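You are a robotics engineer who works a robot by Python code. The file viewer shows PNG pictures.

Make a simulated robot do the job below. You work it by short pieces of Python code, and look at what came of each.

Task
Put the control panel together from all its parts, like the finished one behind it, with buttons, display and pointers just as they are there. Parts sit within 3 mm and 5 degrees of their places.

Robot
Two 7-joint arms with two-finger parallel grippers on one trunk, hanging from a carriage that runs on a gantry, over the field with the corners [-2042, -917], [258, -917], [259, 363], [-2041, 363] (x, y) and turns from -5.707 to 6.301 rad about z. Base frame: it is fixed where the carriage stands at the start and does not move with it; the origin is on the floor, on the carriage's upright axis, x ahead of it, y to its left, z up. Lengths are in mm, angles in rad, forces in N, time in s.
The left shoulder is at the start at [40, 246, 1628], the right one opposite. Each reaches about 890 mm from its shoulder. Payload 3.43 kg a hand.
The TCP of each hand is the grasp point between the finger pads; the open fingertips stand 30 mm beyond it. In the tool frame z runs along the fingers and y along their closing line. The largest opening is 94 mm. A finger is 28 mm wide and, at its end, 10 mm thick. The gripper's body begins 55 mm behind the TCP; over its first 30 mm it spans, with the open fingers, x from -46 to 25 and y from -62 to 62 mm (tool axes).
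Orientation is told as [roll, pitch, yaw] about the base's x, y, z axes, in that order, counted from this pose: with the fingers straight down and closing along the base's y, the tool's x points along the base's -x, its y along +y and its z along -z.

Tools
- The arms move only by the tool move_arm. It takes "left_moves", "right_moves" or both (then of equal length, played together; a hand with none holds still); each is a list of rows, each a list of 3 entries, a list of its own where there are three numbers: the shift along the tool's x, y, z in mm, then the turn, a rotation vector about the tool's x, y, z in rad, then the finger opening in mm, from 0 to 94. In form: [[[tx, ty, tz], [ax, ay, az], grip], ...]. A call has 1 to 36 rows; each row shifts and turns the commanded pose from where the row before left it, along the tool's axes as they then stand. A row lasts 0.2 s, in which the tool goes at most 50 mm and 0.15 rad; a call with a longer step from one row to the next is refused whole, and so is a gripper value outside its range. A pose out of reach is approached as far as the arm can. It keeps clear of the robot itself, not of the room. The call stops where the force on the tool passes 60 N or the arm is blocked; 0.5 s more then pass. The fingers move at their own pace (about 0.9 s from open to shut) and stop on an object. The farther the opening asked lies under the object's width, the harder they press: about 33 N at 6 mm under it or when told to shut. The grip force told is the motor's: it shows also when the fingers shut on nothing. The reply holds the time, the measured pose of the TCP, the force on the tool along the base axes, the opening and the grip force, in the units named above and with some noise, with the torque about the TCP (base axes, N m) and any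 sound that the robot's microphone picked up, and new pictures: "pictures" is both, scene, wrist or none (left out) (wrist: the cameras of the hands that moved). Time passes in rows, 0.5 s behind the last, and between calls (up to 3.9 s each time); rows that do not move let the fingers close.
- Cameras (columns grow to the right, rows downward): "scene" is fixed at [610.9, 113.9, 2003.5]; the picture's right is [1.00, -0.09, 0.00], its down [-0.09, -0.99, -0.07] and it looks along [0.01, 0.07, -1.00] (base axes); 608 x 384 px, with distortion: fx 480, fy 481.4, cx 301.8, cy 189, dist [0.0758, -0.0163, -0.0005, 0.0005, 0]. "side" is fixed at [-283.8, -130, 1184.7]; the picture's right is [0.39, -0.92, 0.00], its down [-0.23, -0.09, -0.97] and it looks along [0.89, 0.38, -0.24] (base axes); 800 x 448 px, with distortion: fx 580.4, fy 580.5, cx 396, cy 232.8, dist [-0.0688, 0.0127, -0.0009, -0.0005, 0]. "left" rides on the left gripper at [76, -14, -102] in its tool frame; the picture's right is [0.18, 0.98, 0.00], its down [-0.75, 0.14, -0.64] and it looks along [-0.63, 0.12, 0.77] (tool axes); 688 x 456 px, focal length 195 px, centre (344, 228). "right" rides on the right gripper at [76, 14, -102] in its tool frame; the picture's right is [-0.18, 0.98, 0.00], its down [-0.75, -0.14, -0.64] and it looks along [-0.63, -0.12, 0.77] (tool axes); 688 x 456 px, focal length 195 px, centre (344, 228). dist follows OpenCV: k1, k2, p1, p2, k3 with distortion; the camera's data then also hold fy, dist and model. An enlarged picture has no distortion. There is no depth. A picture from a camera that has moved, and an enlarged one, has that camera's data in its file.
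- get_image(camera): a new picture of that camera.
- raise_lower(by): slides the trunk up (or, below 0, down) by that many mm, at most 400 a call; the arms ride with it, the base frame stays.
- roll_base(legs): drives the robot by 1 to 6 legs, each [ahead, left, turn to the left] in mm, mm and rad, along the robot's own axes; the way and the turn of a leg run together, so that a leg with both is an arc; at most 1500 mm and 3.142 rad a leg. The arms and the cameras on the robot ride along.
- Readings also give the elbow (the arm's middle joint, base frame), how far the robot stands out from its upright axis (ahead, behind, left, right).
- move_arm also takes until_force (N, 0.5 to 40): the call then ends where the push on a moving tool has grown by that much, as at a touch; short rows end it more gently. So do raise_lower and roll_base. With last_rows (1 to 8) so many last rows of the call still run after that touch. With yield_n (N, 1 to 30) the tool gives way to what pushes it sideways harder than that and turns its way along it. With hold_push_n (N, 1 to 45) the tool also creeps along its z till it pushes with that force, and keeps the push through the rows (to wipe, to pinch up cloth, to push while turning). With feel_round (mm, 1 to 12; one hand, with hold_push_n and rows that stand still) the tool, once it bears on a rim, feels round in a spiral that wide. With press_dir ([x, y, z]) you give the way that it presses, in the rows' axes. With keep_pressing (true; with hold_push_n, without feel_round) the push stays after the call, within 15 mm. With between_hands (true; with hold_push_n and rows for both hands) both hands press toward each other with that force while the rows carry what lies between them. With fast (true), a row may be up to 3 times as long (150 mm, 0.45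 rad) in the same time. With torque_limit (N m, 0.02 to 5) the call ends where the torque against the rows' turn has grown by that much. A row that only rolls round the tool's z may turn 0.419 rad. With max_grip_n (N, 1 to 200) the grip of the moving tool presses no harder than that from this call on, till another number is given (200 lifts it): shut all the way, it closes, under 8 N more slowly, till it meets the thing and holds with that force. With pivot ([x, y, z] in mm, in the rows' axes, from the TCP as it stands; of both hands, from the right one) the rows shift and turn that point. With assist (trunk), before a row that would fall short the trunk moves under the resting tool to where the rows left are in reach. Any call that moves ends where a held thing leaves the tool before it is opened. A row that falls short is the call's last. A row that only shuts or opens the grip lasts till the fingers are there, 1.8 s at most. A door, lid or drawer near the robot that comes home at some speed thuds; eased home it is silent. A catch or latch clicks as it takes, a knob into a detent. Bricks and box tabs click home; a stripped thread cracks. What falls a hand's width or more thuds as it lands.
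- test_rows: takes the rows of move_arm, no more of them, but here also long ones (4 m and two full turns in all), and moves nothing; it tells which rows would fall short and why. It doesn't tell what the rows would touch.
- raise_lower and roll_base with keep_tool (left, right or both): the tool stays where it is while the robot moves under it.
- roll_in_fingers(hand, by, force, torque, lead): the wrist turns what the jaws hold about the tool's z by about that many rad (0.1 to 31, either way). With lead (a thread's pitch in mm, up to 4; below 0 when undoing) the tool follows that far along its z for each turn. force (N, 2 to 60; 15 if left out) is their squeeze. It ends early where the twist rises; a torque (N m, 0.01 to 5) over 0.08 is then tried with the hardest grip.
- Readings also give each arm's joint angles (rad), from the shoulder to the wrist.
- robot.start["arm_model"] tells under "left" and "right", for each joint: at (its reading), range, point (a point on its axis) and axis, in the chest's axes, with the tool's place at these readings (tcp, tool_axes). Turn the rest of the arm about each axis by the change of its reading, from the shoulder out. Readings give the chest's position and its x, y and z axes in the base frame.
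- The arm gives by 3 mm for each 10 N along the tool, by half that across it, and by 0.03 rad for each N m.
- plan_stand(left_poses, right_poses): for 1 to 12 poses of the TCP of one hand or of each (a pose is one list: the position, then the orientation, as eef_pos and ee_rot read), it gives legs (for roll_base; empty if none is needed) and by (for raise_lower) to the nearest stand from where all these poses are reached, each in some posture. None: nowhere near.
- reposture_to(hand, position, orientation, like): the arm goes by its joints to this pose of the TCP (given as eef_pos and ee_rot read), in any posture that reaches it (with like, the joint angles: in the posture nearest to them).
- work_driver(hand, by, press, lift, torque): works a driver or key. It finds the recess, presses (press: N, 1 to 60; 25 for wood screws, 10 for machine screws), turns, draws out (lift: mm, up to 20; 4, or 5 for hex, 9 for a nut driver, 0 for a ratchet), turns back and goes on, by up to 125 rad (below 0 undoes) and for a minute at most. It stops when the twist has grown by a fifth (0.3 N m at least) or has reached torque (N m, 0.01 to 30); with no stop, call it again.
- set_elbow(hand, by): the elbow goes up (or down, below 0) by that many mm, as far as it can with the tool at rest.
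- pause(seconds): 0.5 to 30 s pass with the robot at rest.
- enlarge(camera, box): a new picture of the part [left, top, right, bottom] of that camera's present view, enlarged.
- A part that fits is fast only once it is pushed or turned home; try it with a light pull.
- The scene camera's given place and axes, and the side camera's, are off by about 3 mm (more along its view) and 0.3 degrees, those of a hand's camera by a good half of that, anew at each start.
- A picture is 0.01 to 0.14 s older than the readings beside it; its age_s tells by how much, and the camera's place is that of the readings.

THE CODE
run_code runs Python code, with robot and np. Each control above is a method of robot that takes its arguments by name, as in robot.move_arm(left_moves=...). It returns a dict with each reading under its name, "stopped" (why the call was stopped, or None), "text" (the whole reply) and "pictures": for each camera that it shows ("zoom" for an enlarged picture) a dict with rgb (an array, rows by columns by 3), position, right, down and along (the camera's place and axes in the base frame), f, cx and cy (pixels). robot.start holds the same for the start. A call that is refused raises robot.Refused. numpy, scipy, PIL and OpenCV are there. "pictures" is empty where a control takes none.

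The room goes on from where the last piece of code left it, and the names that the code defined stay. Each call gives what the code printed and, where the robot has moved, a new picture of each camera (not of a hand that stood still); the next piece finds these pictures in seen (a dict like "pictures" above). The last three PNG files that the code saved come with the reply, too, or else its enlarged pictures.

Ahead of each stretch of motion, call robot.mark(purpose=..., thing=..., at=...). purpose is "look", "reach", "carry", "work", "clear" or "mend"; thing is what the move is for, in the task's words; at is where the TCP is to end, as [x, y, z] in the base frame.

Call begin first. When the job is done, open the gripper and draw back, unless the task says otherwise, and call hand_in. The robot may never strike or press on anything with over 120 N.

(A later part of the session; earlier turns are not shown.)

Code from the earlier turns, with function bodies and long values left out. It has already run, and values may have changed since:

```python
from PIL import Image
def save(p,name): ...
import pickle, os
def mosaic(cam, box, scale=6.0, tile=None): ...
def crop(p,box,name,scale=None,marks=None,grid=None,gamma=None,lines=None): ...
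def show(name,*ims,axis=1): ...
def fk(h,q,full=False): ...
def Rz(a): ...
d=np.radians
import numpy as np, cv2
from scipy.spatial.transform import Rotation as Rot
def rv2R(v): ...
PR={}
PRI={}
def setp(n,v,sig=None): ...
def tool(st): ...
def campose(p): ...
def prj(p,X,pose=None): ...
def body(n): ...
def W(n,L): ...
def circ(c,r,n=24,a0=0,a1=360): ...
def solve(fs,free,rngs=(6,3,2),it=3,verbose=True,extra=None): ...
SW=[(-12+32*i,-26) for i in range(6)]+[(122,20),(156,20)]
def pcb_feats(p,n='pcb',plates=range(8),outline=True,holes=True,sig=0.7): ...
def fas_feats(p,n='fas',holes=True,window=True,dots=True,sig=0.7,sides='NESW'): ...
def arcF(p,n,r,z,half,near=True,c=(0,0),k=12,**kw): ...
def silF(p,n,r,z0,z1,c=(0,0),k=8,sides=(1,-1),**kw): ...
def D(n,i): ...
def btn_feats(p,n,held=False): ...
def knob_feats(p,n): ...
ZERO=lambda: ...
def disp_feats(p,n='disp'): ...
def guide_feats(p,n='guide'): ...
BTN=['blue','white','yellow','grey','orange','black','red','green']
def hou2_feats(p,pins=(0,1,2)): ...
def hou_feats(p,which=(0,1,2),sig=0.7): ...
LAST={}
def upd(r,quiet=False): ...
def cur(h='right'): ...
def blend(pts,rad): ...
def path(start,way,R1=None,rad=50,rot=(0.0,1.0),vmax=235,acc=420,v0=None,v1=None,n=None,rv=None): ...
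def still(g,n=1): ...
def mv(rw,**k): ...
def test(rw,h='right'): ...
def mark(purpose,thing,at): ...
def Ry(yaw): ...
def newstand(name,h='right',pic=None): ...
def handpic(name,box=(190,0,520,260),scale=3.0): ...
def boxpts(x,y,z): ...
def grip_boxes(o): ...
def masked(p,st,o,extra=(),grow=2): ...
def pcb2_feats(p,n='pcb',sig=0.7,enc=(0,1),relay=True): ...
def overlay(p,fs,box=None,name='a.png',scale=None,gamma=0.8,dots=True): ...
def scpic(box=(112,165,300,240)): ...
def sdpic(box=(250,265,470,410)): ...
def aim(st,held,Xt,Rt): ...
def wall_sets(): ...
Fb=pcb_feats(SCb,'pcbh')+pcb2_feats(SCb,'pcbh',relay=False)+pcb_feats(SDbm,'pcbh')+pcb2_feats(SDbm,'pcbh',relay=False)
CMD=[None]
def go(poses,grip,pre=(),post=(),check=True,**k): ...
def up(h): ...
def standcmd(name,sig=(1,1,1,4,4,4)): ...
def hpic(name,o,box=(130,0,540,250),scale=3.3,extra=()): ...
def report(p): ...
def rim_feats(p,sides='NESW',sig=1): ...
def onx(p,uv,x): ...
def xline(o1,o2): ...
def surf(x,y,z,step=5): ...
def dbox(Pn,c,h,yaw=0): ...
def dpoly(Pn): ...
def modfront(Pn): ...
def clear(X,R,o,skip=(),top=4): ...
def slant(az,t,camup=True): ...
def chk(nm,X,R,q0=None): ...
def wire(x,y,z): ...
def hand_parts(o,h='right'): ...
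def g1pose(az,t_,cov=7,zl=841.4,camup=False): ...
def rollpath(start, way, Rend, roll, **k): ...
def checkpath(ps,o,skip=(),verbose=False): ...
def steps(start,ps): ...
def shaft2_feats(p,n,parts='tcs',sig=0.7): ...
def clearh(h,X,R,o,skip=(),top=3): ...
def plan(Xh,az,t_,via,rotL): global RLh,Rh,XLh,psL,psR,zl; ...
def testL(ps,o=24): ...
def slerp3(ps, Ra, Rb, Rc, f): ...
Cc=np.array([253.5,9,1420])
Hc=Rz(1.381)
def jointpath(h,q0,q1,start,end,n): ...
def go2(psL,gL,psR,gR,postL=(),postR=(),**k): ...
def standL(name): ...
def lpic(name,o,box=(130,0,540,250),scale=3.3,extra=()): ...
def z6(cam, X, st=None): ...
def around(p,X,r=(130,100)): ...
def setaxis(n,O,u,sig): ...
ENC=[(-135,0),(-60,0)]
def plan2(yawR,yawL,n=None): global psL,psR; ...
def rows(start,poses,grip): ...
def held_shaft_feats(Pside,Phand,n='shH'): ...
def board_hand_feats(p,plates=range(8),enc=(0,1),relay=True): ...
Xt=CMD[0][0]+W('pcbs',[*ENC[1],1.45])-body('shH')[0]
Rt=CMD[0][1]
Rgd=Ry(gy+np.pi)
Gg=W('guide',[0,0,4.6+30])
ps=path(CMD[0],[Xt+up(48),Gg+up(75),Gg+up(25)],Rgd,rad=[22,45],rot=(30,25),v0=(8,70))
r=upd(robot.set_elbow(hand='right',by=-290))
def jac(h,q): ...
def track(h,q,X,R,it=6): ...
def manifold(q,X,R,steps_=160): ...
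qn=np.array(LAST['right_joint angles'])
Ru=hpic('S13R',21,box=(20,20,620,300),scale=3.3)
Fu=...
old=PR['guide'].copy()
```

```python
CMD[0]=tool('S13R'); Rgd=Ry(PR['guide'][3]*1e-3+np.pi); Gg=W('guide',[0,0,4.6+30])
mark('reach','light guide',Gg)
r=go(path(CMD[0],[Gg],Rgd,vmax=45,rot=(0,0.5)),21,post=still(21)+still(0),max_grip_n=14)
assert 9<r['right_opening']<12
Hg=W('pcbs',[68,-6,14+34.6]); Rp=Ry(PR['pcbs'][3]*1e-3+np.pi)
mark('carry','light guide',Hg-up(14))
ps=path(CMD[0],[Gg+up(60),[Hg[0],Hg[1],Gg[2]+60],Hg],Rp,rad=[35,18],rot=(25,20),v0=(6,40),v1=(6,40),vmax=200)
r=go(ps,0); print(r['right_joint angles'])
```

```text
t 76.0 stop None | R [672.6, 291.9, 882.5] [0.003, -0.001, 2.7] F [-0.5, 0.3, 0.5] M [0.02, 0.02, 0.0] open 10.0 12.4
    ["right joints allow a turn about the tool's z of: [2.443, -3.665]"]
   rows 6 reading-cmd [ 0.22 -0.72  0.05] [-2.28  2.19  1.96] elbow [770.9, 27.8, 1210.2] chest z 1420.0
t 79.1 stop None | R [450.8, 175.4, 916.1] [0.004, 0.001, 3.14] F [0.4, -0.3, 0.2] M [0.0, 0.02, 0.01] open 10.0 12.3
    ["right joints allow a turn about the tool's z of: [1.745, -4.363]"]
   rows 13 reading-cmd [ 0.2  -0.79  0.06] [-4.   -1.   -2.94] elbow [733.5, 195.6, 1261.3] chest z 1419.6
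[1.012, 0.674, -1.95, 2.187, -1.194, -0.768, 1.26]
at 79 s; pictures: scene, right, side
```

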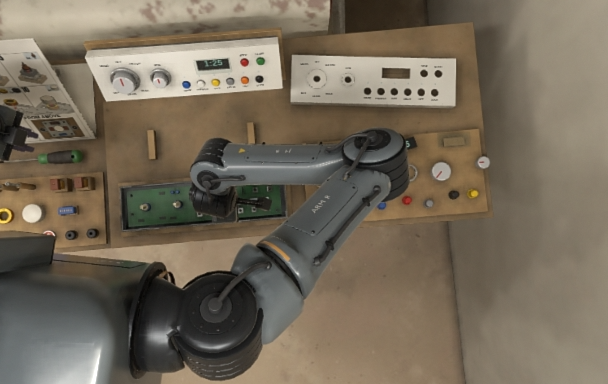

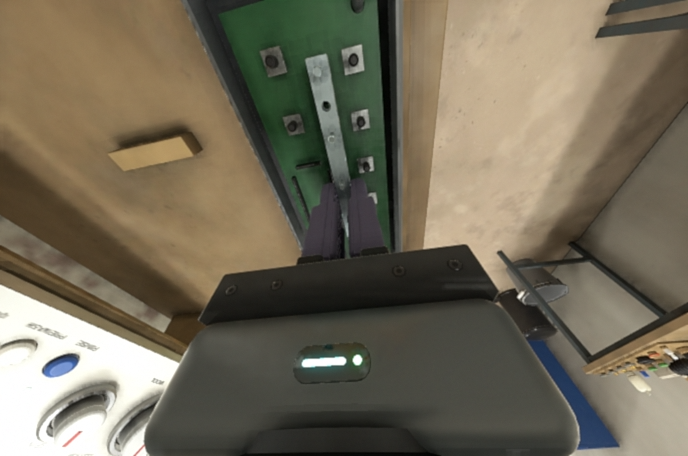

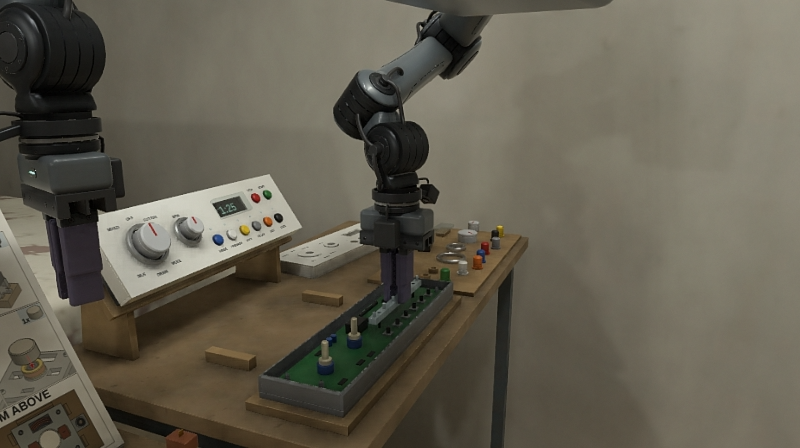

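```python
Rv=hpic('S14R',10,box=(215,0,425,260),scale=4.5)
SDh2=masked(mosaic('side',[300,265,460,375]),'S14R',10,extra=wall_sets()[:2])
X,R=tool('S14R'); setp('gh',[*(X+R[:,2]*34.6),PR['pcbs'][3],0,0],[1,1,1,10,20,10])
gb=lambda:[W('gh',boxpts((-87,87),(-6.5,6.5),(-1,17)))]
Rv2=masked(dict(Rv,rgb=Rv['raw']),'S14R',10,extra=gb()); SDh3=masked(dict(SDh2,rgb=SDh2['raw']),'S14R',10,extra=gb()+wall_sets()[:2])
Fq=board_hand_feats(Rv2,enc=(),relay=False)+rim_feats(Rv2)+pcb_feats(SDh3,'pcbs',holes=False)+pcb2_feats(SDh3,'pcbs')
PRI['pcbs']=(PR['pcbs'].copy(),np.array([.4,.4,.05,2]))
sd=solve(Fq,['S14R','pcbs'],rngs=(8,5,3,2),it=2); report(Rv)
X,R=tool('S14R'); setp('gh',[*(X+R[:,2]*34.6),PR['pcbs'][3],0,0],[1,1,1,10,20,10])
Fg=guide_feats(Rv,'gh')+guide_feats(SDh2,'gh')
sd=solve(Fg,['gh'],rngs=(6,4,2),it=2)
for x in (-64,64): print(W('gh',[x,0,0])-W('pcbs',[68+x,-6,10]))
print('in tool',R.T@(body('gh')[0]-X))
overlay(Rv,Fg,[0,0,900,1150],'a.png',scale=1.0,gamma=0.7); overlay(SDh2,Fg,[300,0,1000,450],'b.png',scale=2,gamma=0.7)
```

```text
n 329 median |r| 0.65 prior 4.9
  S14R [-0.54 -0.34 -0.08 -1.87 -2.08 -2.73] +- [0.1  0.09 0.08 1.56 1.03 0.38]
  pcbs [382.59 182.21 867.36   1.24] +- [0.08 0.03 0.04 0.21]
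true [450.05 175.85 915.96] | cmd-true [0.54 0.34 0.08] [1.9 2.1 2.7] | read-true [ 0.75 -0.45  0.14] [-2.1  1.1 -0.2] | cam-true [ 1.99 -0.98  0.02] [-1.1  1.  -0.9]
n 157 median |r| 0.7 prior 0.7
  gh [449.58 175.67 881.81  -1.9   -2.13  -2.36] +- [0.02 0.03 0.03 0.34 3.94 0.43]
[-1.01 -0.42  4.3 ]
[-1.01 -0.82  4.6 ]
in tool [-0.54  0.12 34.15]
at 79 s; pictures: a.png, b.png
```

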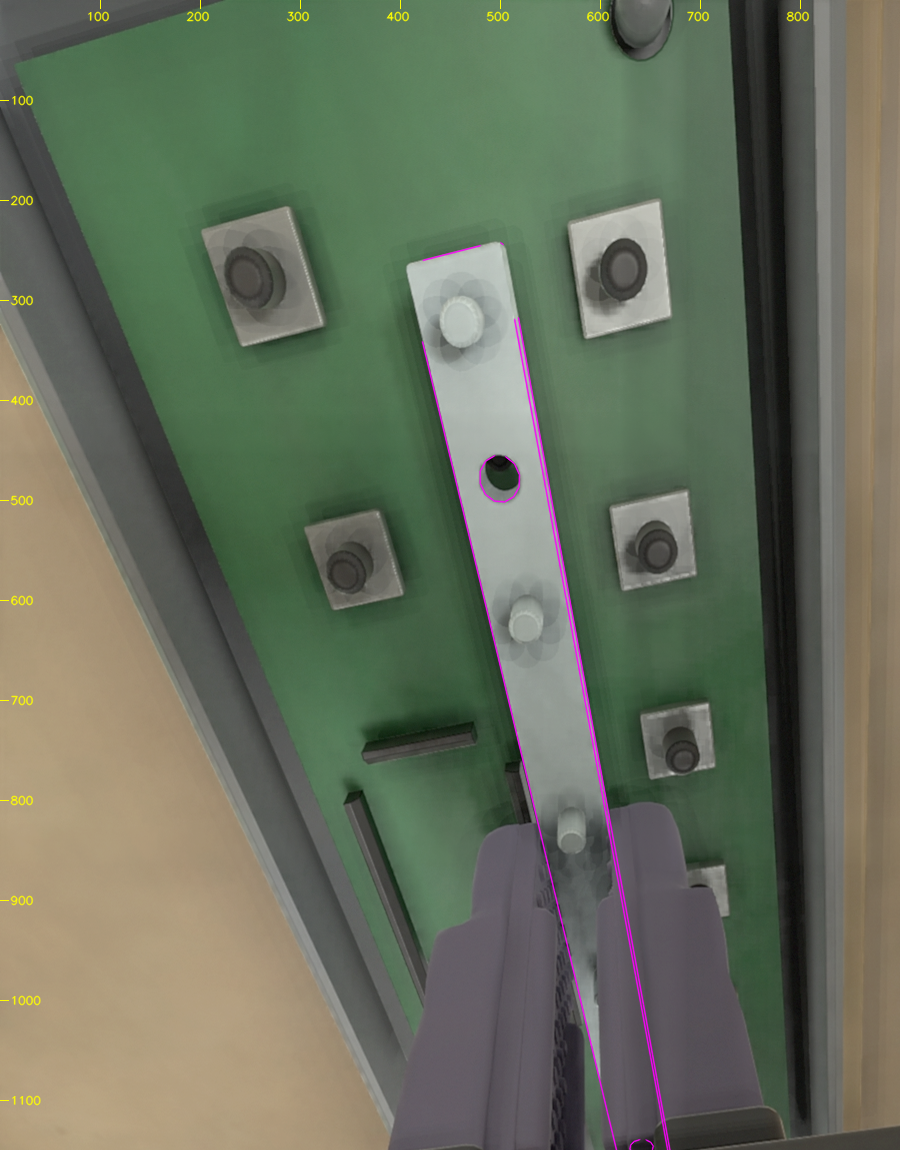

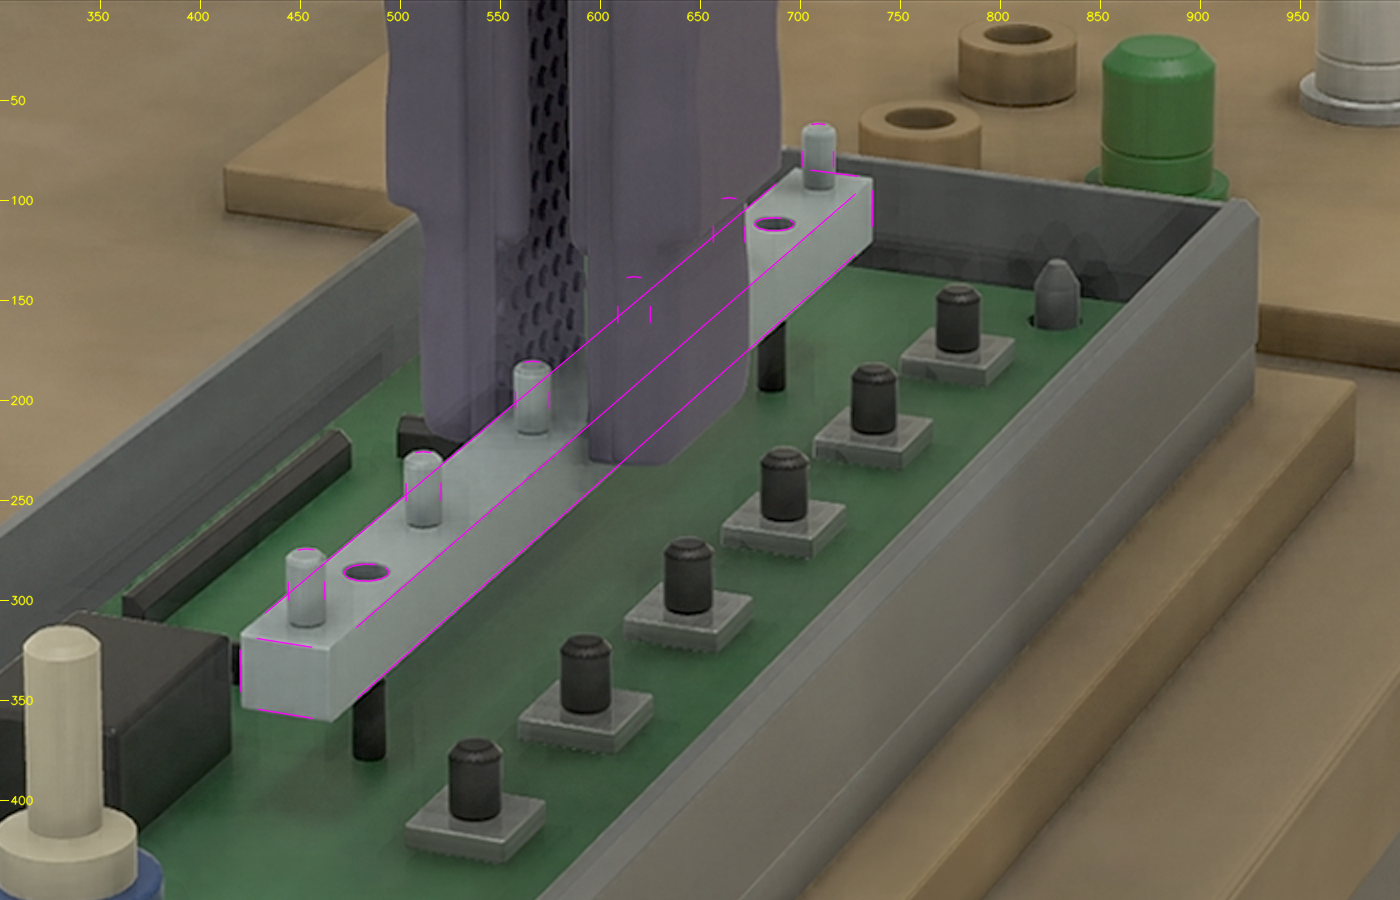

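```python
CMD[0]=tool('S14R'); PR['gh'][4]=0
Xt,Rt=aim('S14R','gh',W('pcbs',[68,-6,0]),body('pcbs')[1]); print(Xt-CMD[0][0])
r=go([(Xt+up(h),Rt) for h in (13,11.3,9.3,6.5,3.5,1.7,0.8)],0,until_force=6)
Rw=z6('right',Xt-up(26)+[64,0,0],'S14R'); save(Rw,'a.png'); Pb=z6('side',Xt-up(30)); save(Pb,'b.png')
```

```text
[  1.09   0.62 -14.45]
t 80.7 stop None | R [450.9, 176.4, 903.3] [0.003, 0.002, -3.137] F [-0.4, -0.6, 3.8] M [0.05, -0.01, 0.0] open 10.0 12.0
    ["right joints allow a turn about the tool's z of: [1.92, -4.363]"]
   rows 7 reading-cmd [-0.24 -0.08  0.99] [-1.12 -2.28  2.84] elbow [729.5, 192.6, 1253.4] chest z 1419.7
at 81 s; pictures: scene, right, side, a.png, b.png
```

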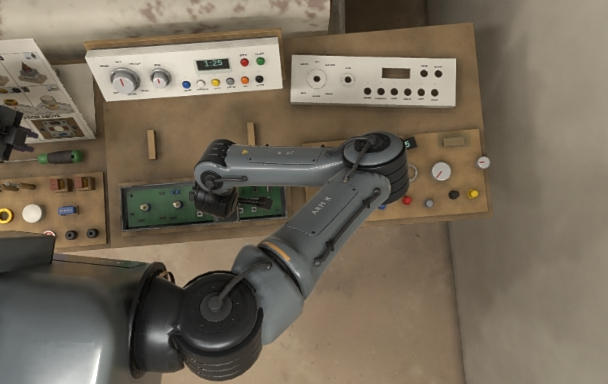

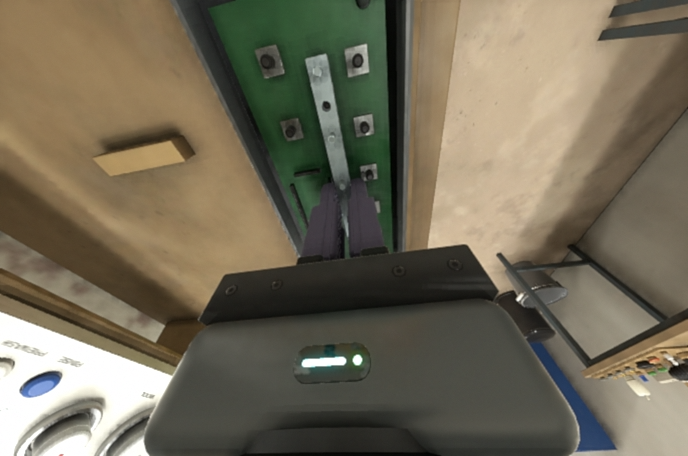

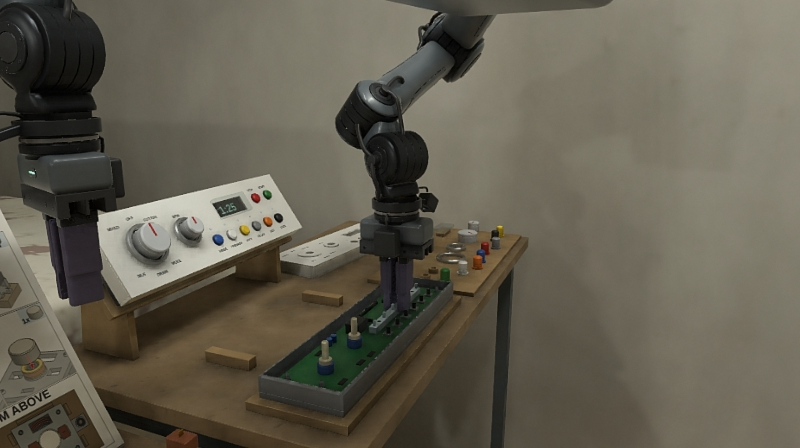

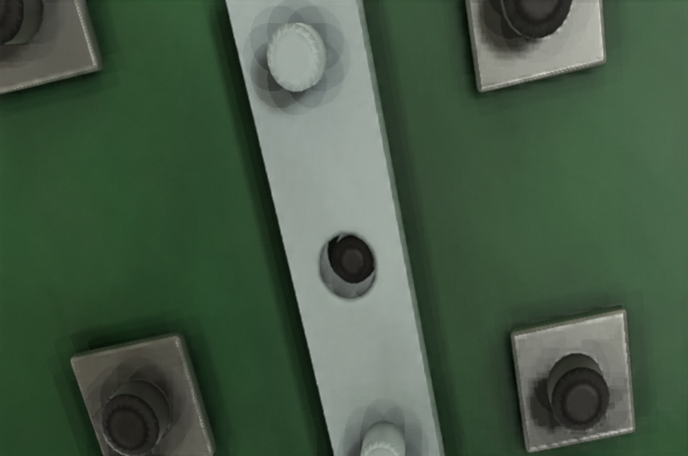

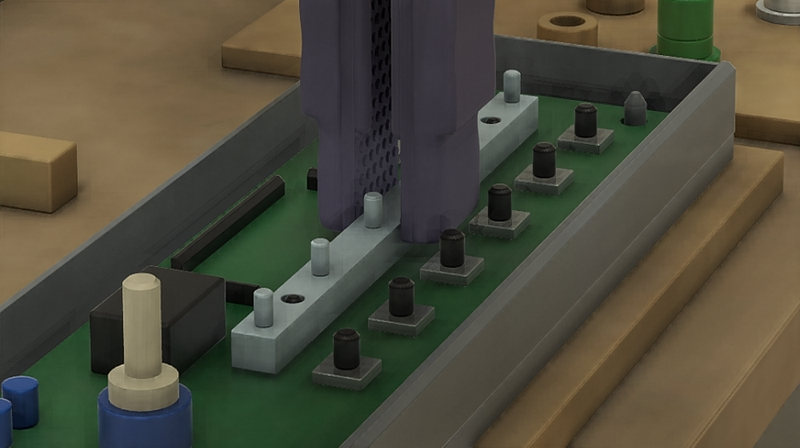

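```python
mark('clear','light guide',Xt+up(45))
r=go([(Xt+[0,0.5,1.8],Rt)],13.5,post=still(13.5),check=False)
Gb=W('yellow',[0,0,38]); R90=Ry(np.pi/2)
mark('reach','yellow button',Gb)
X=CMD[0][0]
ps=path(CMD[0],[X+up(50),Gb+up(62),Gb+up(27)],R90,rad=[25,35],rot=(35,25),v0=(10,50))
r=go(ps,[13.5,13.5,13.5,28]); print(r['right_joint angles'])
r=upd(robot.set_elbow(hand='right',by=-220)); print(r['right_elbow'],r['right_joint angles'])
```

```text
t 81.5 stop None | R [451.0, 176.5, 903.3] [0.003, 0.0, -3.137] F [0.3, 0.3, -0.7] M [0.02, -0.03, 0.0] open 13.1 0.3
    ["right joints allow a turn about the tool's z of: [1.92, -4.363]"]
   rows 2 reading-cmd [-0.14 -0.48 -0.01] [-1.13 -0.28  2.84] elbow [729.5, 192.6, 1253.4] chest z 1419.6
t 86.0 stop None | R [1020.0, 155.9, 912.3] [0.002, 0.002, 1.57] F [-0.3, 0.6, 0.5] M [0.01, -0.02, 0.0] open 28.3 0.0
    ["right joints allow a turn about the tool's z of: [1.92, -4.363]"]
   rows 20 reading-cmd [0.44 3.53 0.09] [-2.   2.  -0.8] elbow [833.9, 22.4, 1359.8] chest z 1421.4
[1.025, 1.356, -1.887, 0.995, -0.764, 0.321, 1.176]
t 89.1 stop None | R [1020.1, 155.2, 910.4] [0.004, 0.002, 1.57] F [0.1, -0.3, 0.2] M [0.02, 0.0, -0.01] open 28.3 0.0
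    ['right hand out of reach, approached as far as the arm can: row 1']
[791.1, -8.3, 1237.1] [0.084, 0.969, 0.321, 0.721, -1.314, -0.677, 0.367]
at 89 s; pictures: scene, right, side
```

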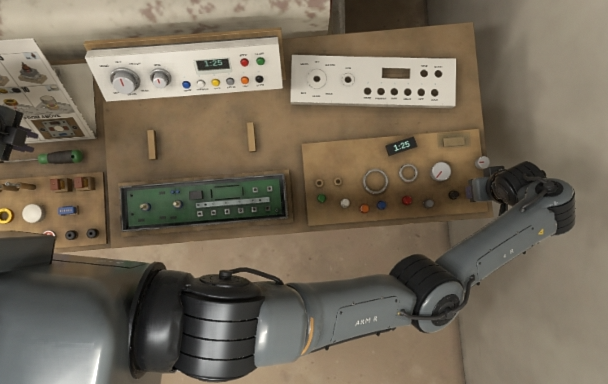

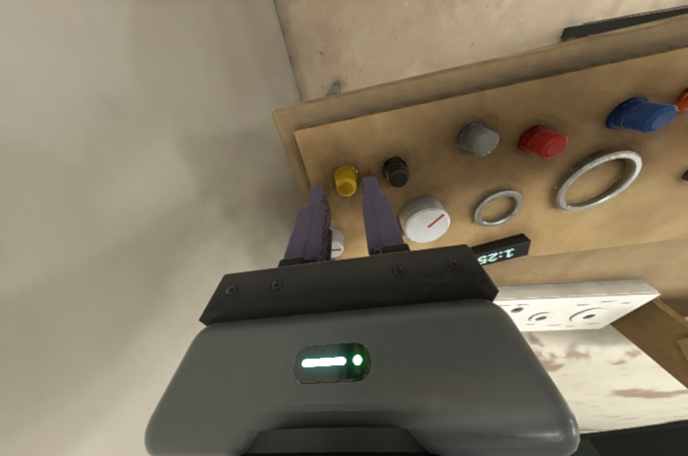

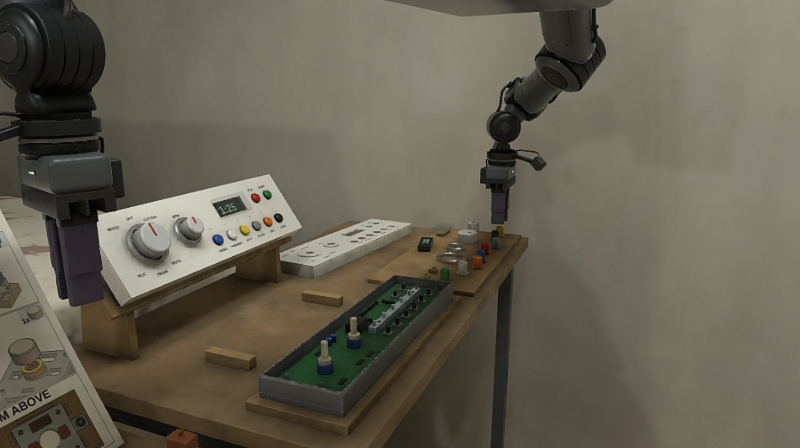

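```python
mark('mend','elbow after the hand-over',Gb+up(27))
r=upd(robot.set_elbow(hand='right',by=-110)); print(r['right_elbow'],r['right_joint angles'])
```

```text
t 91.5 stop None | R [1021.6, 155.0, 911.1] [0.004, 0.001, 1.57] F [1.1, 0.1, 0.0] M [-0.05, -0.02, 0.01] open 28.3 0.0
[675.5, 51.2, 1132.3] [0.22, 0.414, 1.068, 1.112, -0.133, -1.58, -1.171]
at 92 s; pictures: scene, side
```

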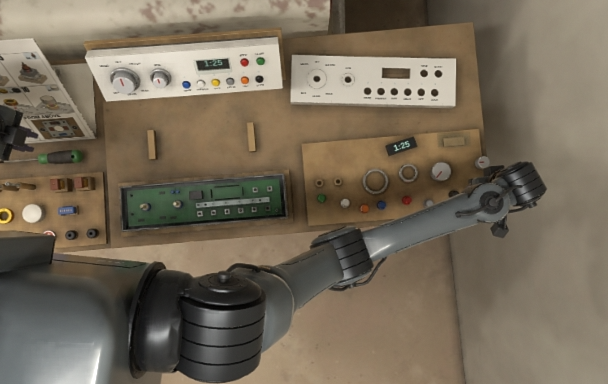

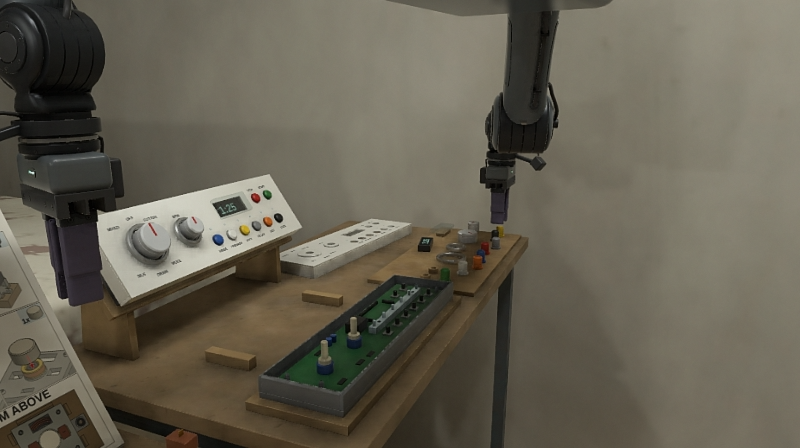

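```python
SCi=scpic(); SDi=sdpic((255,270,465,405))
setp('gh',[*W('pcbs',[68,-6,0]),PR['pcbs'][3],0,0],[1,1,2,10,20,10])
for i in (0,1): setp('shP%d'%i,[*W('pcbs',[*ENC[i],1.45]),0,0,0],[1,1,1,0.001,40,40])
occ=lambda:[W('gh',boxpts((-87,87),(-6.5,6.5),(-1,17)))]+[W('shP%d'%i,boxpts((-7.5,7.5),(-7.5,7.5),(10,38))) for i in (0,1)]
SCim=masked(SCi,None,0,extra=occ()); SDim=masked(SDi,None,0,extra=occ()+wall_sets()[:2]); SDiw=masked(SDi,None,0,extra=wall_sets()[:2])
PRI['pcbs']=(PR['pcbs'].copy(),np.array([.4,.4,.05,2]))
Fi=pcb_feats(SCim,'pcbs',holes=False)+pcb2_feats(SCim,'pcbs')+pcb_feats(SDim,'pcbs',holes=False)+pcb2_feats(SDim,'pcbs')+guide_feats(SCi,'gh')+guide_feats(SDiw,'gh')
for i in (0,1):
    n_='shP%d'%i; Fi+=silF(SDi,n_,4,18,34)+silF(SDi,n_,7.5,10.5,14.5,k=4)+arcF(SDi,n_,7.5,10,50)+arcF(SDi,n_,3,36.9,45,near=False,k=5)+arcF(SCi,n_,7.5,10,70)+arcF(SCi,n_,4,35.9,70,near=False)
sd=solve(Fi,['pcbs','gh','shP0','shP1'],rngs=(5,3,2),it=2)
print('guide',body('gh')[0]-W('pcbs',[68,-6,0]),[body('shP%d'%i)[0]-W('pcbs',[*ENC[i],1.45]) for i in (0,1)])
overlay(SCi,[],[0,0,1200,480],'a.png',scale=1.3); overlay(SDiw,Fi,[200,0,1200,700],'b.png',scale=1.5)
TRAY=set(BTN+['knobB','knobS','ringB','ringS','disp','lens','fas'])
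def tray_feats(p,skip=()):
    fs=[]; cp=campose(p); H_,W_=p['rgb'].shape[:2]
    for k in sorted(TRAY):
        if k in skip: continue
        c=(body(k)[0]-cp[0])@cp[1]; uv=prj(p,body(k)[0])
        if k!='fas' and (c[2]<30 or not(0<uv[0]<W_ and 0<uv[1]<H_)): continue
        if k in BTN: fs+=btn_feats(p,k)
        elif k.startswith('knob'): fs+=knob_feats(p,k)
        elif k.startswith('ring'): fs+=arcF(p,k,D('rd'+k[-1],1),D('rd'+k[-1],2),180,k=16)
        elif k=='disp': fs+=disp_feats(p)
        elif k=='fas': fs+=fas_feats(p,dots=False,window=False,holes=False)
    return fs
Rx=hpic('S15R',28,box=(280,80,688,340),scale=3.5)
Fx=tray_feats(Rx); sd=solve(Fx,['S15R'],rngs=(12,8,5,3,2),it=2); report(Rx)
overlay(Rx,Fx,None,'c.png',scale=0.8)
```

```text
n 853 median |r| 0.39 prior 6.4
  pcbs [382.9  182.36 867.41  -1.86] +- [0.02 0.02 0.02 0.18]
  gh [450.4  176.38 868.     0.81 -19.8   -0.62] +- [0.05 0.05 0.03 0.39 5.01 0.41]
  shP0 [247.7  182.72 868.66   0.    -0.65   2.44] +- [0.15 0.12 0.05 0.   4.59 5.7 ]
  shP1 [322.6  182.75 868.71   0.    -1.91   3.26] +- [0.15 0.11 0.05 0.   4.51 5.79]
guide [-0.48  0.15  0.59] [array([-0.2 ,  0.11, -0.2 ]), array([-0.29,  0.28, -0.15])]
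n 462 median |r| 0.62 prior 4.6
  S15R [ 0.86  2.53 -0.32  1.57  1.46 -0.76] +- [0.03 0.05 0.06 0.25 0.26 0.22]
true [1020.42  154.89  911.89] | cmd-true [-0.86 -2.53  0.32] [-1.6 -1.5  0.8] | read-true [ 1.18  0.11 -0.79] [-2.6  2.5 -0. ] | cam-true [-0.39  0.82  1.  ] [-1.3  1.1 -0.4]
at 92 s; pictures: a.png, b.png, c.png
```

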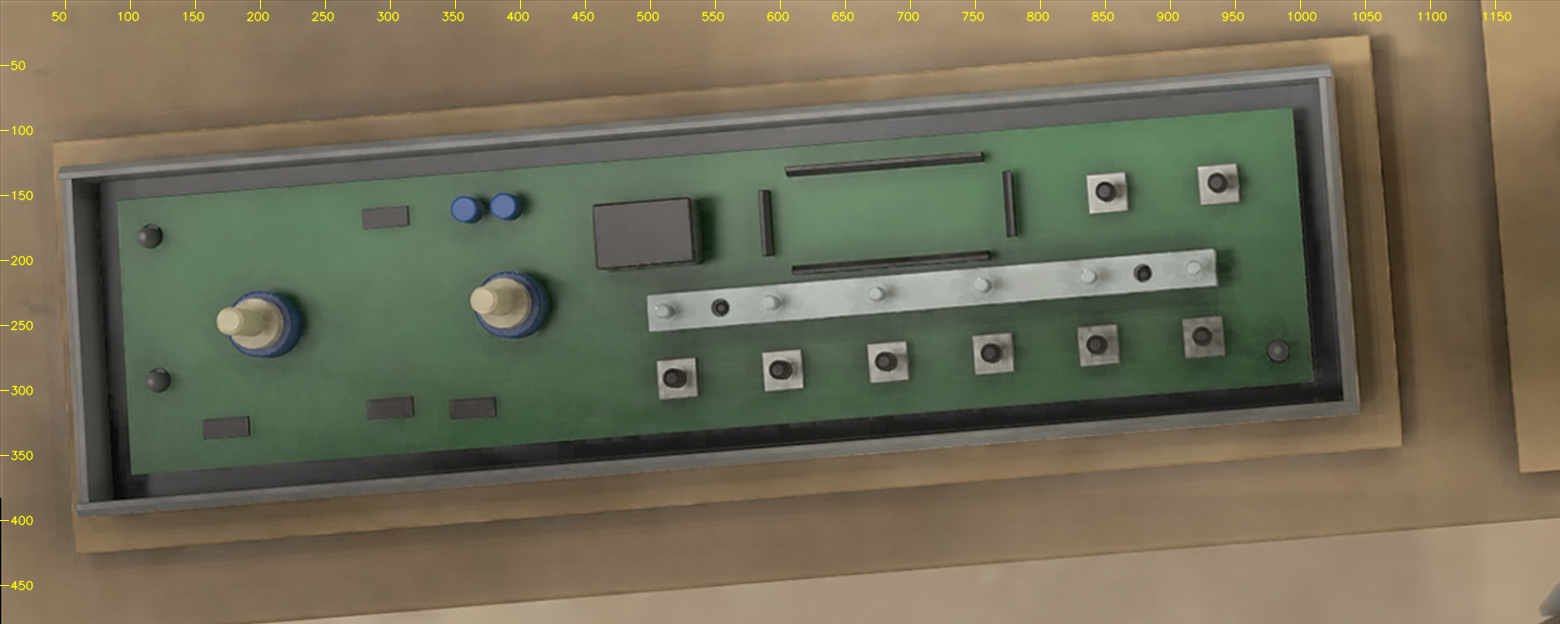

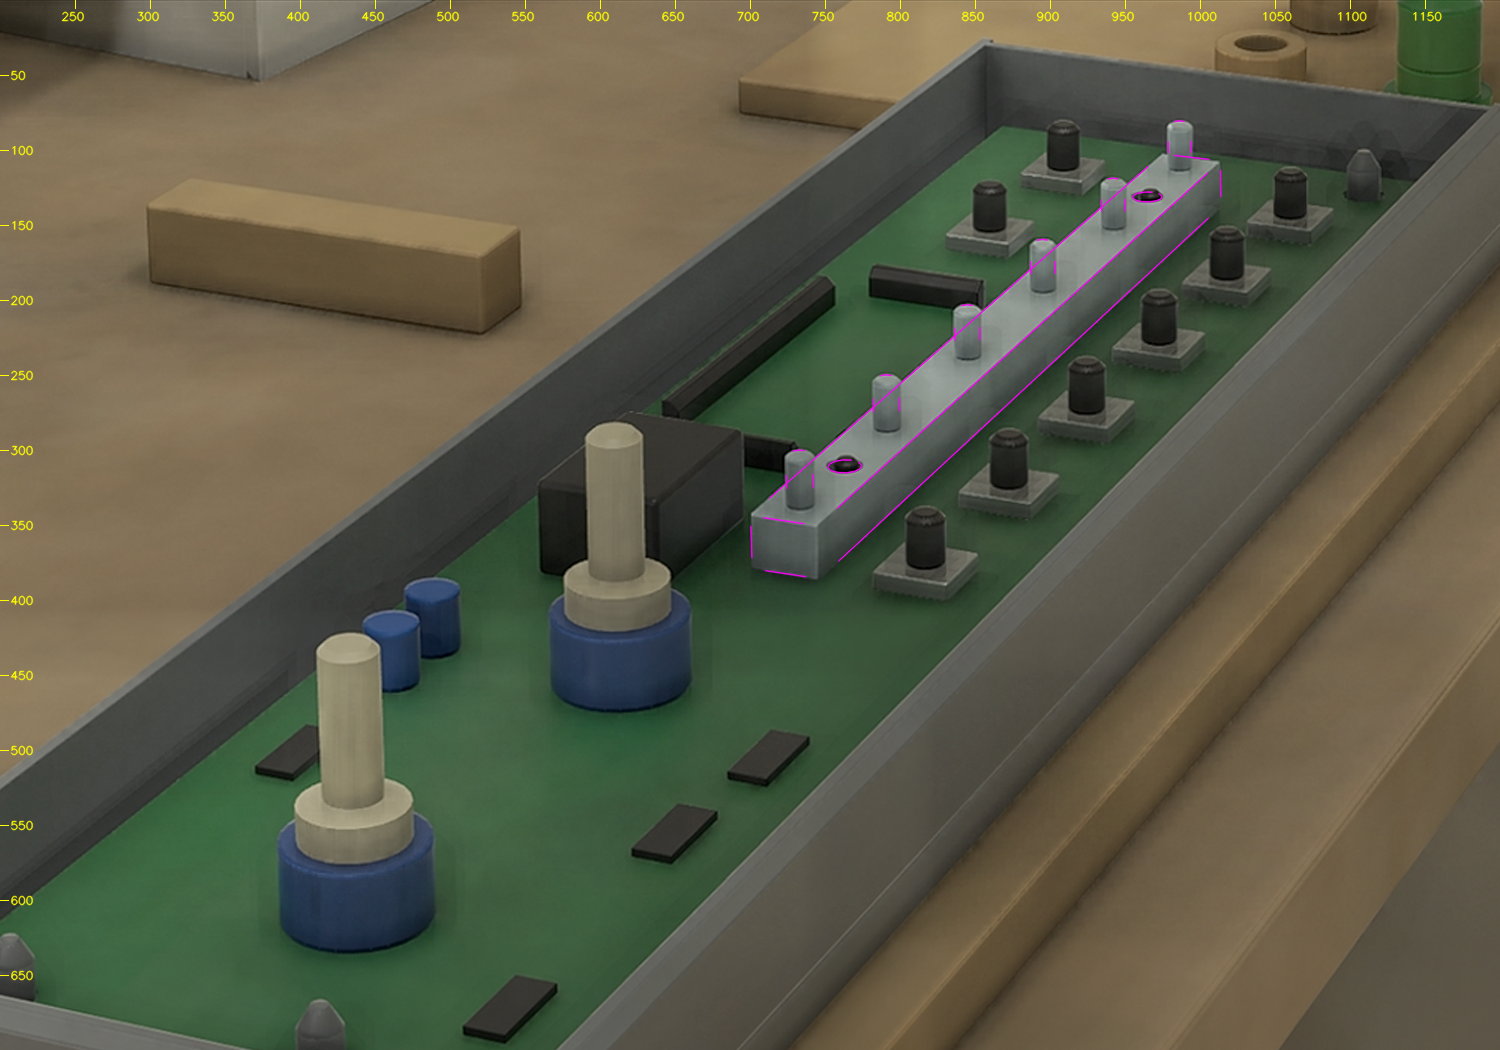

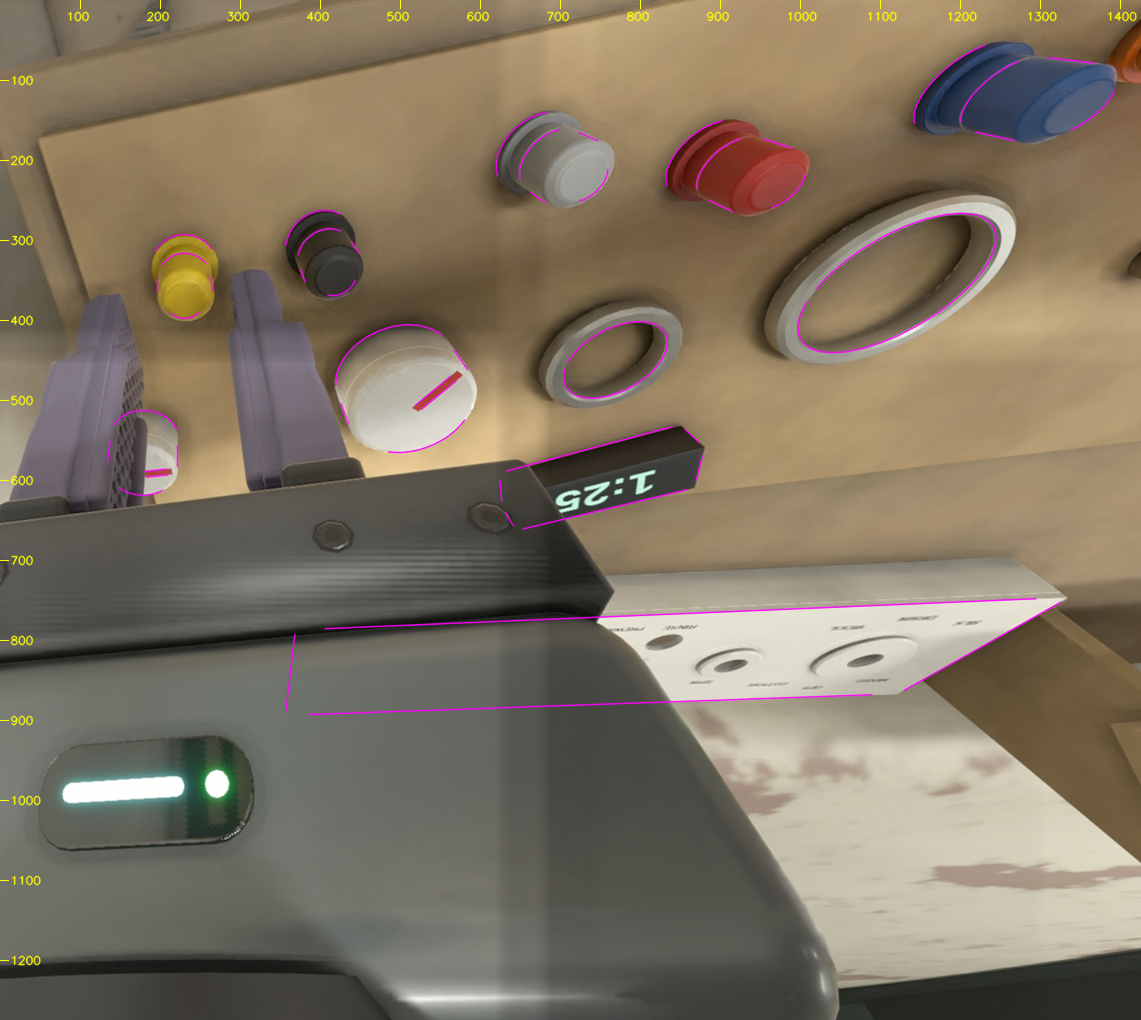

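```python
src6=r'''
GH=38.5   # TCP above a button's foot
ERRLOG=[]
def anchor(st,tag=''):
    X,R=tool(st); ERRLOG.append((tag,CMD[0][0].copy(),X-CMD[0][0],Rot.from_matrix(R@CMD[0][1].T).as_rotvec()*1e3)); CMD[0]=(X,CMD[0][1])
def pick_button(k,first=False):
    G=W(k,[0,0,GH]); mark('reach',k+' button',G); X=CMD[0][0]
    if first: ps=path(CMD[0],[G],R90,vmax=50); g=28
    else:
        ps=path(CMD[0],[X+up(46),G+up(58),G],R90,rad=[22,24],rot=(35,30),v0=(8,70),v1=(22,55)); g=[21,21,21,28]
    r=go(ps,g,post=still(28)+still(0),max_grip_n=14)
    assert 15<r['right_opening']<17.5 and r['stopped'] is None
    TRAY.discard(k); return r
def carry_button(k):
    i=BTN.index(k); Hb=W('pcbs',[*SW[i],15+GH]); X=CMD[0][0]; mark('carry',k+' button',Hb-up(12))
    top_=867.4+27+12+GH
    ps=path(CMD[0],[[X[0],X[1],top_],[Hb[0],Hb[1],top_+4],Hb],R90,rad=[28,13],v0=(6,50),v1=(8,45))
    return go(ps,0)
PLACED={}
def occluders():
    o=[W('gh',boxpts((-87,87),(-6.5,6.5),(-1,17.5)))]+[W('shP%d'%i,boxpts((-7.5,7.5),(-7.5,7.5),(10,38))) for i in (0,1)]
    for k,n in PLACED.items():
        if k in BTN: o.append(W(n,np.vstack([circ([0,0,0],11.2,12),circ([0,0,3],11.2,12),circ([0,0,24],8.8,12)])))
        elif k=='disp': o.append(W(n,boxpts((-35.5,35.5),(-13.5,13.5),(0,14))))
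    return o
def remask(p,st,o,extra=()): return masked(dict(p,rgb=p.get('raw',p['rgb'])),st,o,extra)
def nearer(p,X,sets):
    o=campose(p)[0]; return [s_ for s_ in sets if np.linalg.norm(s_.mean(0)-o)<np.linalg.norm(X-o)]
NS=[20]
def measure_button(k,show_=True):
    global Ph,Psd,Pz,Fq,Fb
    NS[0]+=1; st='S%dR'%NS[0]; i=BTN.index(k)
    Ph=hpic(st,16,box=(130,90,560,270),scale=3.3); X,R=tool(st); O=X+R[:,2]*GH
    held=[np.vstack([circ(O,12.5,12),circ(O+up(24),11,12)])]
    Pq=remask(Ph,st,16,occluders()+held); Psd=z6('side',O); Pq2=remask(Psd,st,16,occluders()+held+wall_sets()[:2])
    pl=[j for j in range(8) if BTN[j] not in PLACED]
    Fq=board_hand_feats(Pq,plates=pl)+rim_feats(Pq)+guide_feats(remask(Ph,st,16,occluders()[1:]+held),'gh')+pcb_feats(Pq2,'pcbs',holes=False,plates=pl)+pcb2_feats(Pq2,'pcbs')
    PRI['pcbs']=(PR['pcbs'].copy(),np.array([.15,.15,.02,1])); PRI['gh']=(PR['gh'].copy(),np.array([.2,.2,.05,1,3,.5]))
    solve(Fq,[st,'pcbs','gh'],rngs=(16,10,5,3,2),it=2,verbose=[st,'pcbs']); report(Ph)
    X,R=tool(st); O=X+R[:,2]*GH; n='P_'+k; setp(n,[*O,0,0,0],[.3,2,.4,.001,10,10])
    Pz=masked(z6('right',O+up(8),st),st,16); Ps=remask(Psd,st,16,nearer(Psd,O,occluders()[3:]))
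    Fb=arcF(Pz,n,D('bd',0),0.1,85,k=20)+arcF(Pz,n,D('bd',1),lambda:PR['bd'][3]-2.6,50,near=False)+arcF(Pz,n,D('bd',1),D('bd',4),55,thr=2,rng=1.5,sig=2)
    Fb+=arcF(Ps,n,D('bd',0),0.1,75,k=20)+silF(Ps,n,D('bd',0),0.6,2.4,k=3)+silF(Ps,n,D('bd',1),4.5,7.5,k=3)
    solve(Fb,[n],rngs=(12,8,4,2),it=2)
    e=body(n)[0]-W('pcbs',[*SW[i],11]); print('foot - stem top',e,'in tool',R.T@(body(n)[0]-X))
    if show_:
        overlay(Pz,Fb,around(Pz,O+up(8),(150,150)),'a.png',scale=2,gamma=0.6); overlay(Ps,Fb+[f for f in Fq],around(Ps,O,(140,110)),'b.png',scale=2.7,gamma=0.6)
        a,b=np.array(Image.open('a.png')),np.array(Image.open('b.png')); os.remove('b.png'); show('a.png',a,b)
    anchor(st,k); return e
def seat_button(k,press=3.5):
    i=BTN.index(k); n='P_'+k; Xt=CMD[0][0]+W('pcbs',[*SW[i],3])-body(n)[0]; Rt=CMD[0][1]; h0=CMD[0][0][2]-Xt[2]
    r=go([(Xt+up(h),Rt) for h in (h0-1.5,8.5,6,3,0.5,-1.5,-press)],0,until_force=20,check=False)
    return Xt,r
def release(Xt,o,thing):
    mark('clear',thing,Xt+up(45)); Rt=CMD[0][1]
    return go([(Xt,Rt)],0,post=still(o),check=False)
'''
open('fw6.py','w').write(src6); exec(src6)
anchor('S15R','yellow pick')
r=pick_button('yellow',first=True)
r=carry_button('yellow')
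e=measure_button('yellow')
```

```text
t 93.8 stop None | R [1019.8, 150.6, 884.3] [0.002, 0.002, 1.57] F [0.1, 0.2, -0.4] M [-0.03, 0.0, 0.01] open 16.3 11.9
    ["right joints allow a turn about the tool's z of: [6.283, -3.84]"]
   rows 6 reading-cmd [ 0.24 -1.77 -1.41] [-2.   2.  -0.8] elbow [677.9, 45.4, 1131.5] chest z 1420.1
t 98.8 stop None | R [435.9, 153.6, 921.7] [0.002, 0.002, 1.57] F [-0.7, -1.1, 0.2] M [0.02, 0.01, 0.01] open 16.3 11.6
    ["right joints allow a turn about the tool's z of: [3.142, -4.014]"]
   rows 20 reading-cmd [ 1.05 -2.66  0.79] [-2.   2.  -0.8] elbow [584.6, -176.3, 1140.2] chest z 1420.5
n 492 median |r| 0.35 prior 5.7
  S21R [ 0.33 -2.39  0.73 -0.81  0.41  0.65] +- [0.08 0.05 0.04 0.7  0.25 0.32]
  pcbs [383.04 182.46 867.41  -2.01] +- [0.05 0.03 0.02 0.31]
true [435.18 153.87 921.64] | cmd-true [-0.33  2.39 -0.73] [ 0.8 -0.4 -0.6] | read-true [ 0.72 -0.27  0.06] [-1.2  1.6 -1.4] | cam-true [ 1.44 -0.48  0.25] [-0.1  2.5 -2.1]
n 36 median |r| 0.5 prior 7.0
  P_yellow [435.17 154.84 883.85   0.    16.38   9.81] +- [0.09 0.07 0.08 0.   5.84 8.16]
foot - stem top [ 0.18 -1.51  5.43] in tool [-1.   -0.   37.79]
at 99 s; pictures: scene, right, side, a.png
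```

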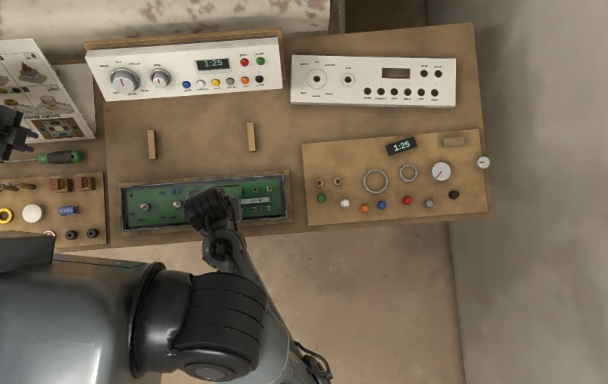

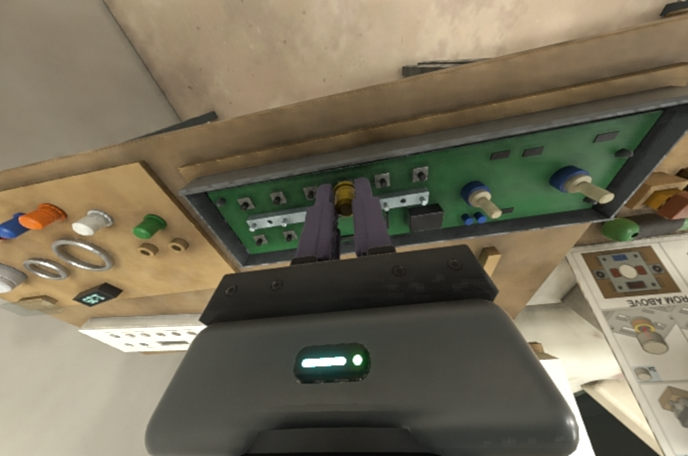

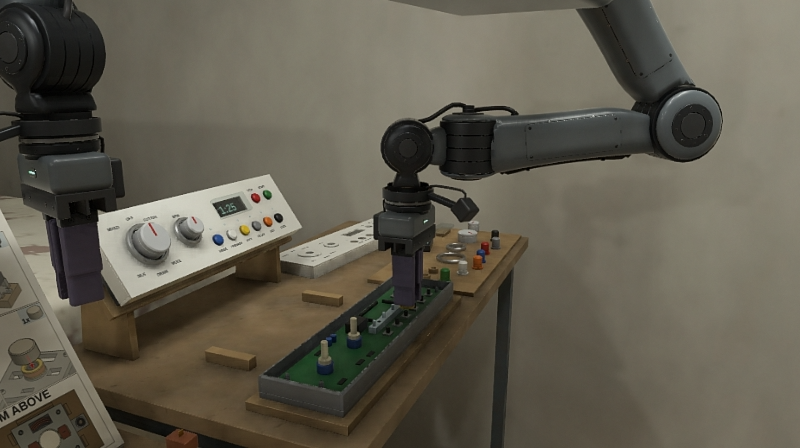

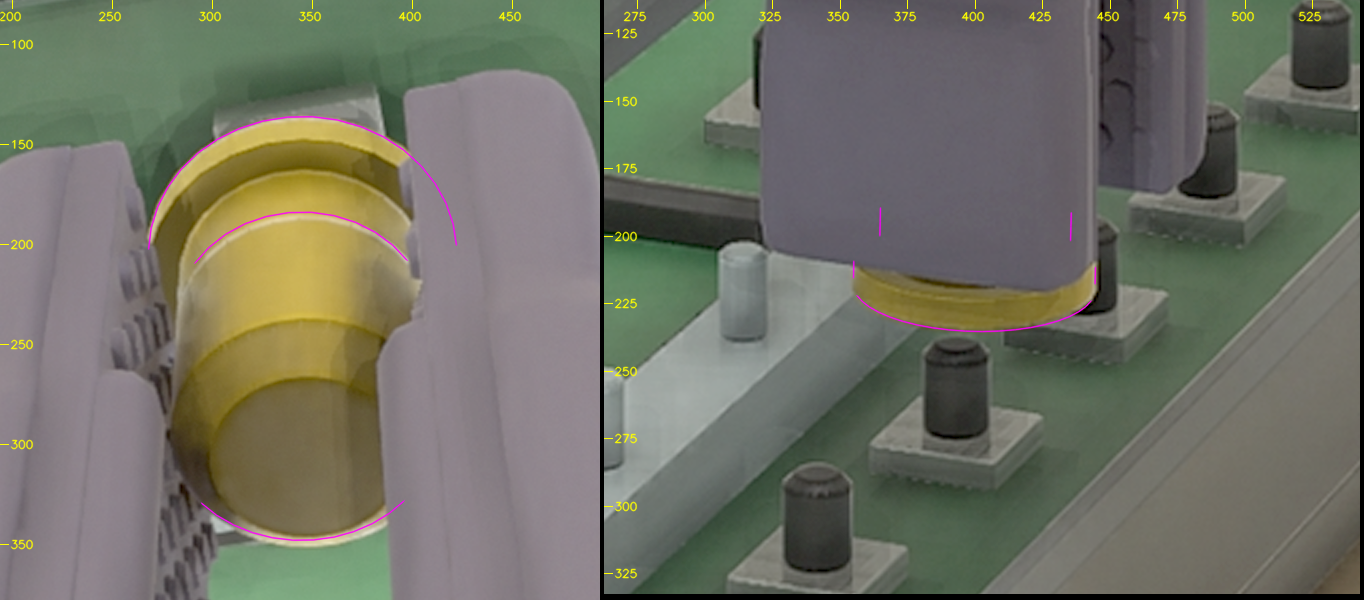

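```python
CMD[0]=(CMD[0][0],Rz(0.0035)@CMD[0][1]); R90=CMD[0][1].copy()
Xt,r=seat_button('yellow')
def look_seat(k):
    i=BTN.index(k); O=W('pcbs',[*SW[i],3]); st='S%dR'%NS[0]
    a=z6('right',body('P_'+k)[0]+up(8),st); b=z6('side',O)
    overlay(b,[],around(b,O,(140,110)),'b.png',scale=2.7,gamma=0.6); crop(a,[194,80,494,380],'a.png',scale=2,gamma=0.6)
    a,b=np.array(Image.open('a.png')),np.array(Image.open('b.png')); os.remove('b.png'); show('a.png',a,b)
look_seat('yellow'); print(Xt)
```

```text
t 100.5 stop None | R [434.6, 155.8, 907.3] [0.002, 0.002, 1.569] F [-1.4, -2.1, 9.1] M [-0.02, 0.04, 0.01] open 16.6 12.2
    ["right joints allow a turn about the tool's z of: [3.316, -4.189]"]
   rows 7 reading-cmd [-0.4   0.42  2.59] [-2.   2.  -5.3] elbow [581.2, -172.1, 1138.8] chest z 1420.6
[435.   155.38 908.21]
at 100 s; pictures: scene, right, side, a.png
```

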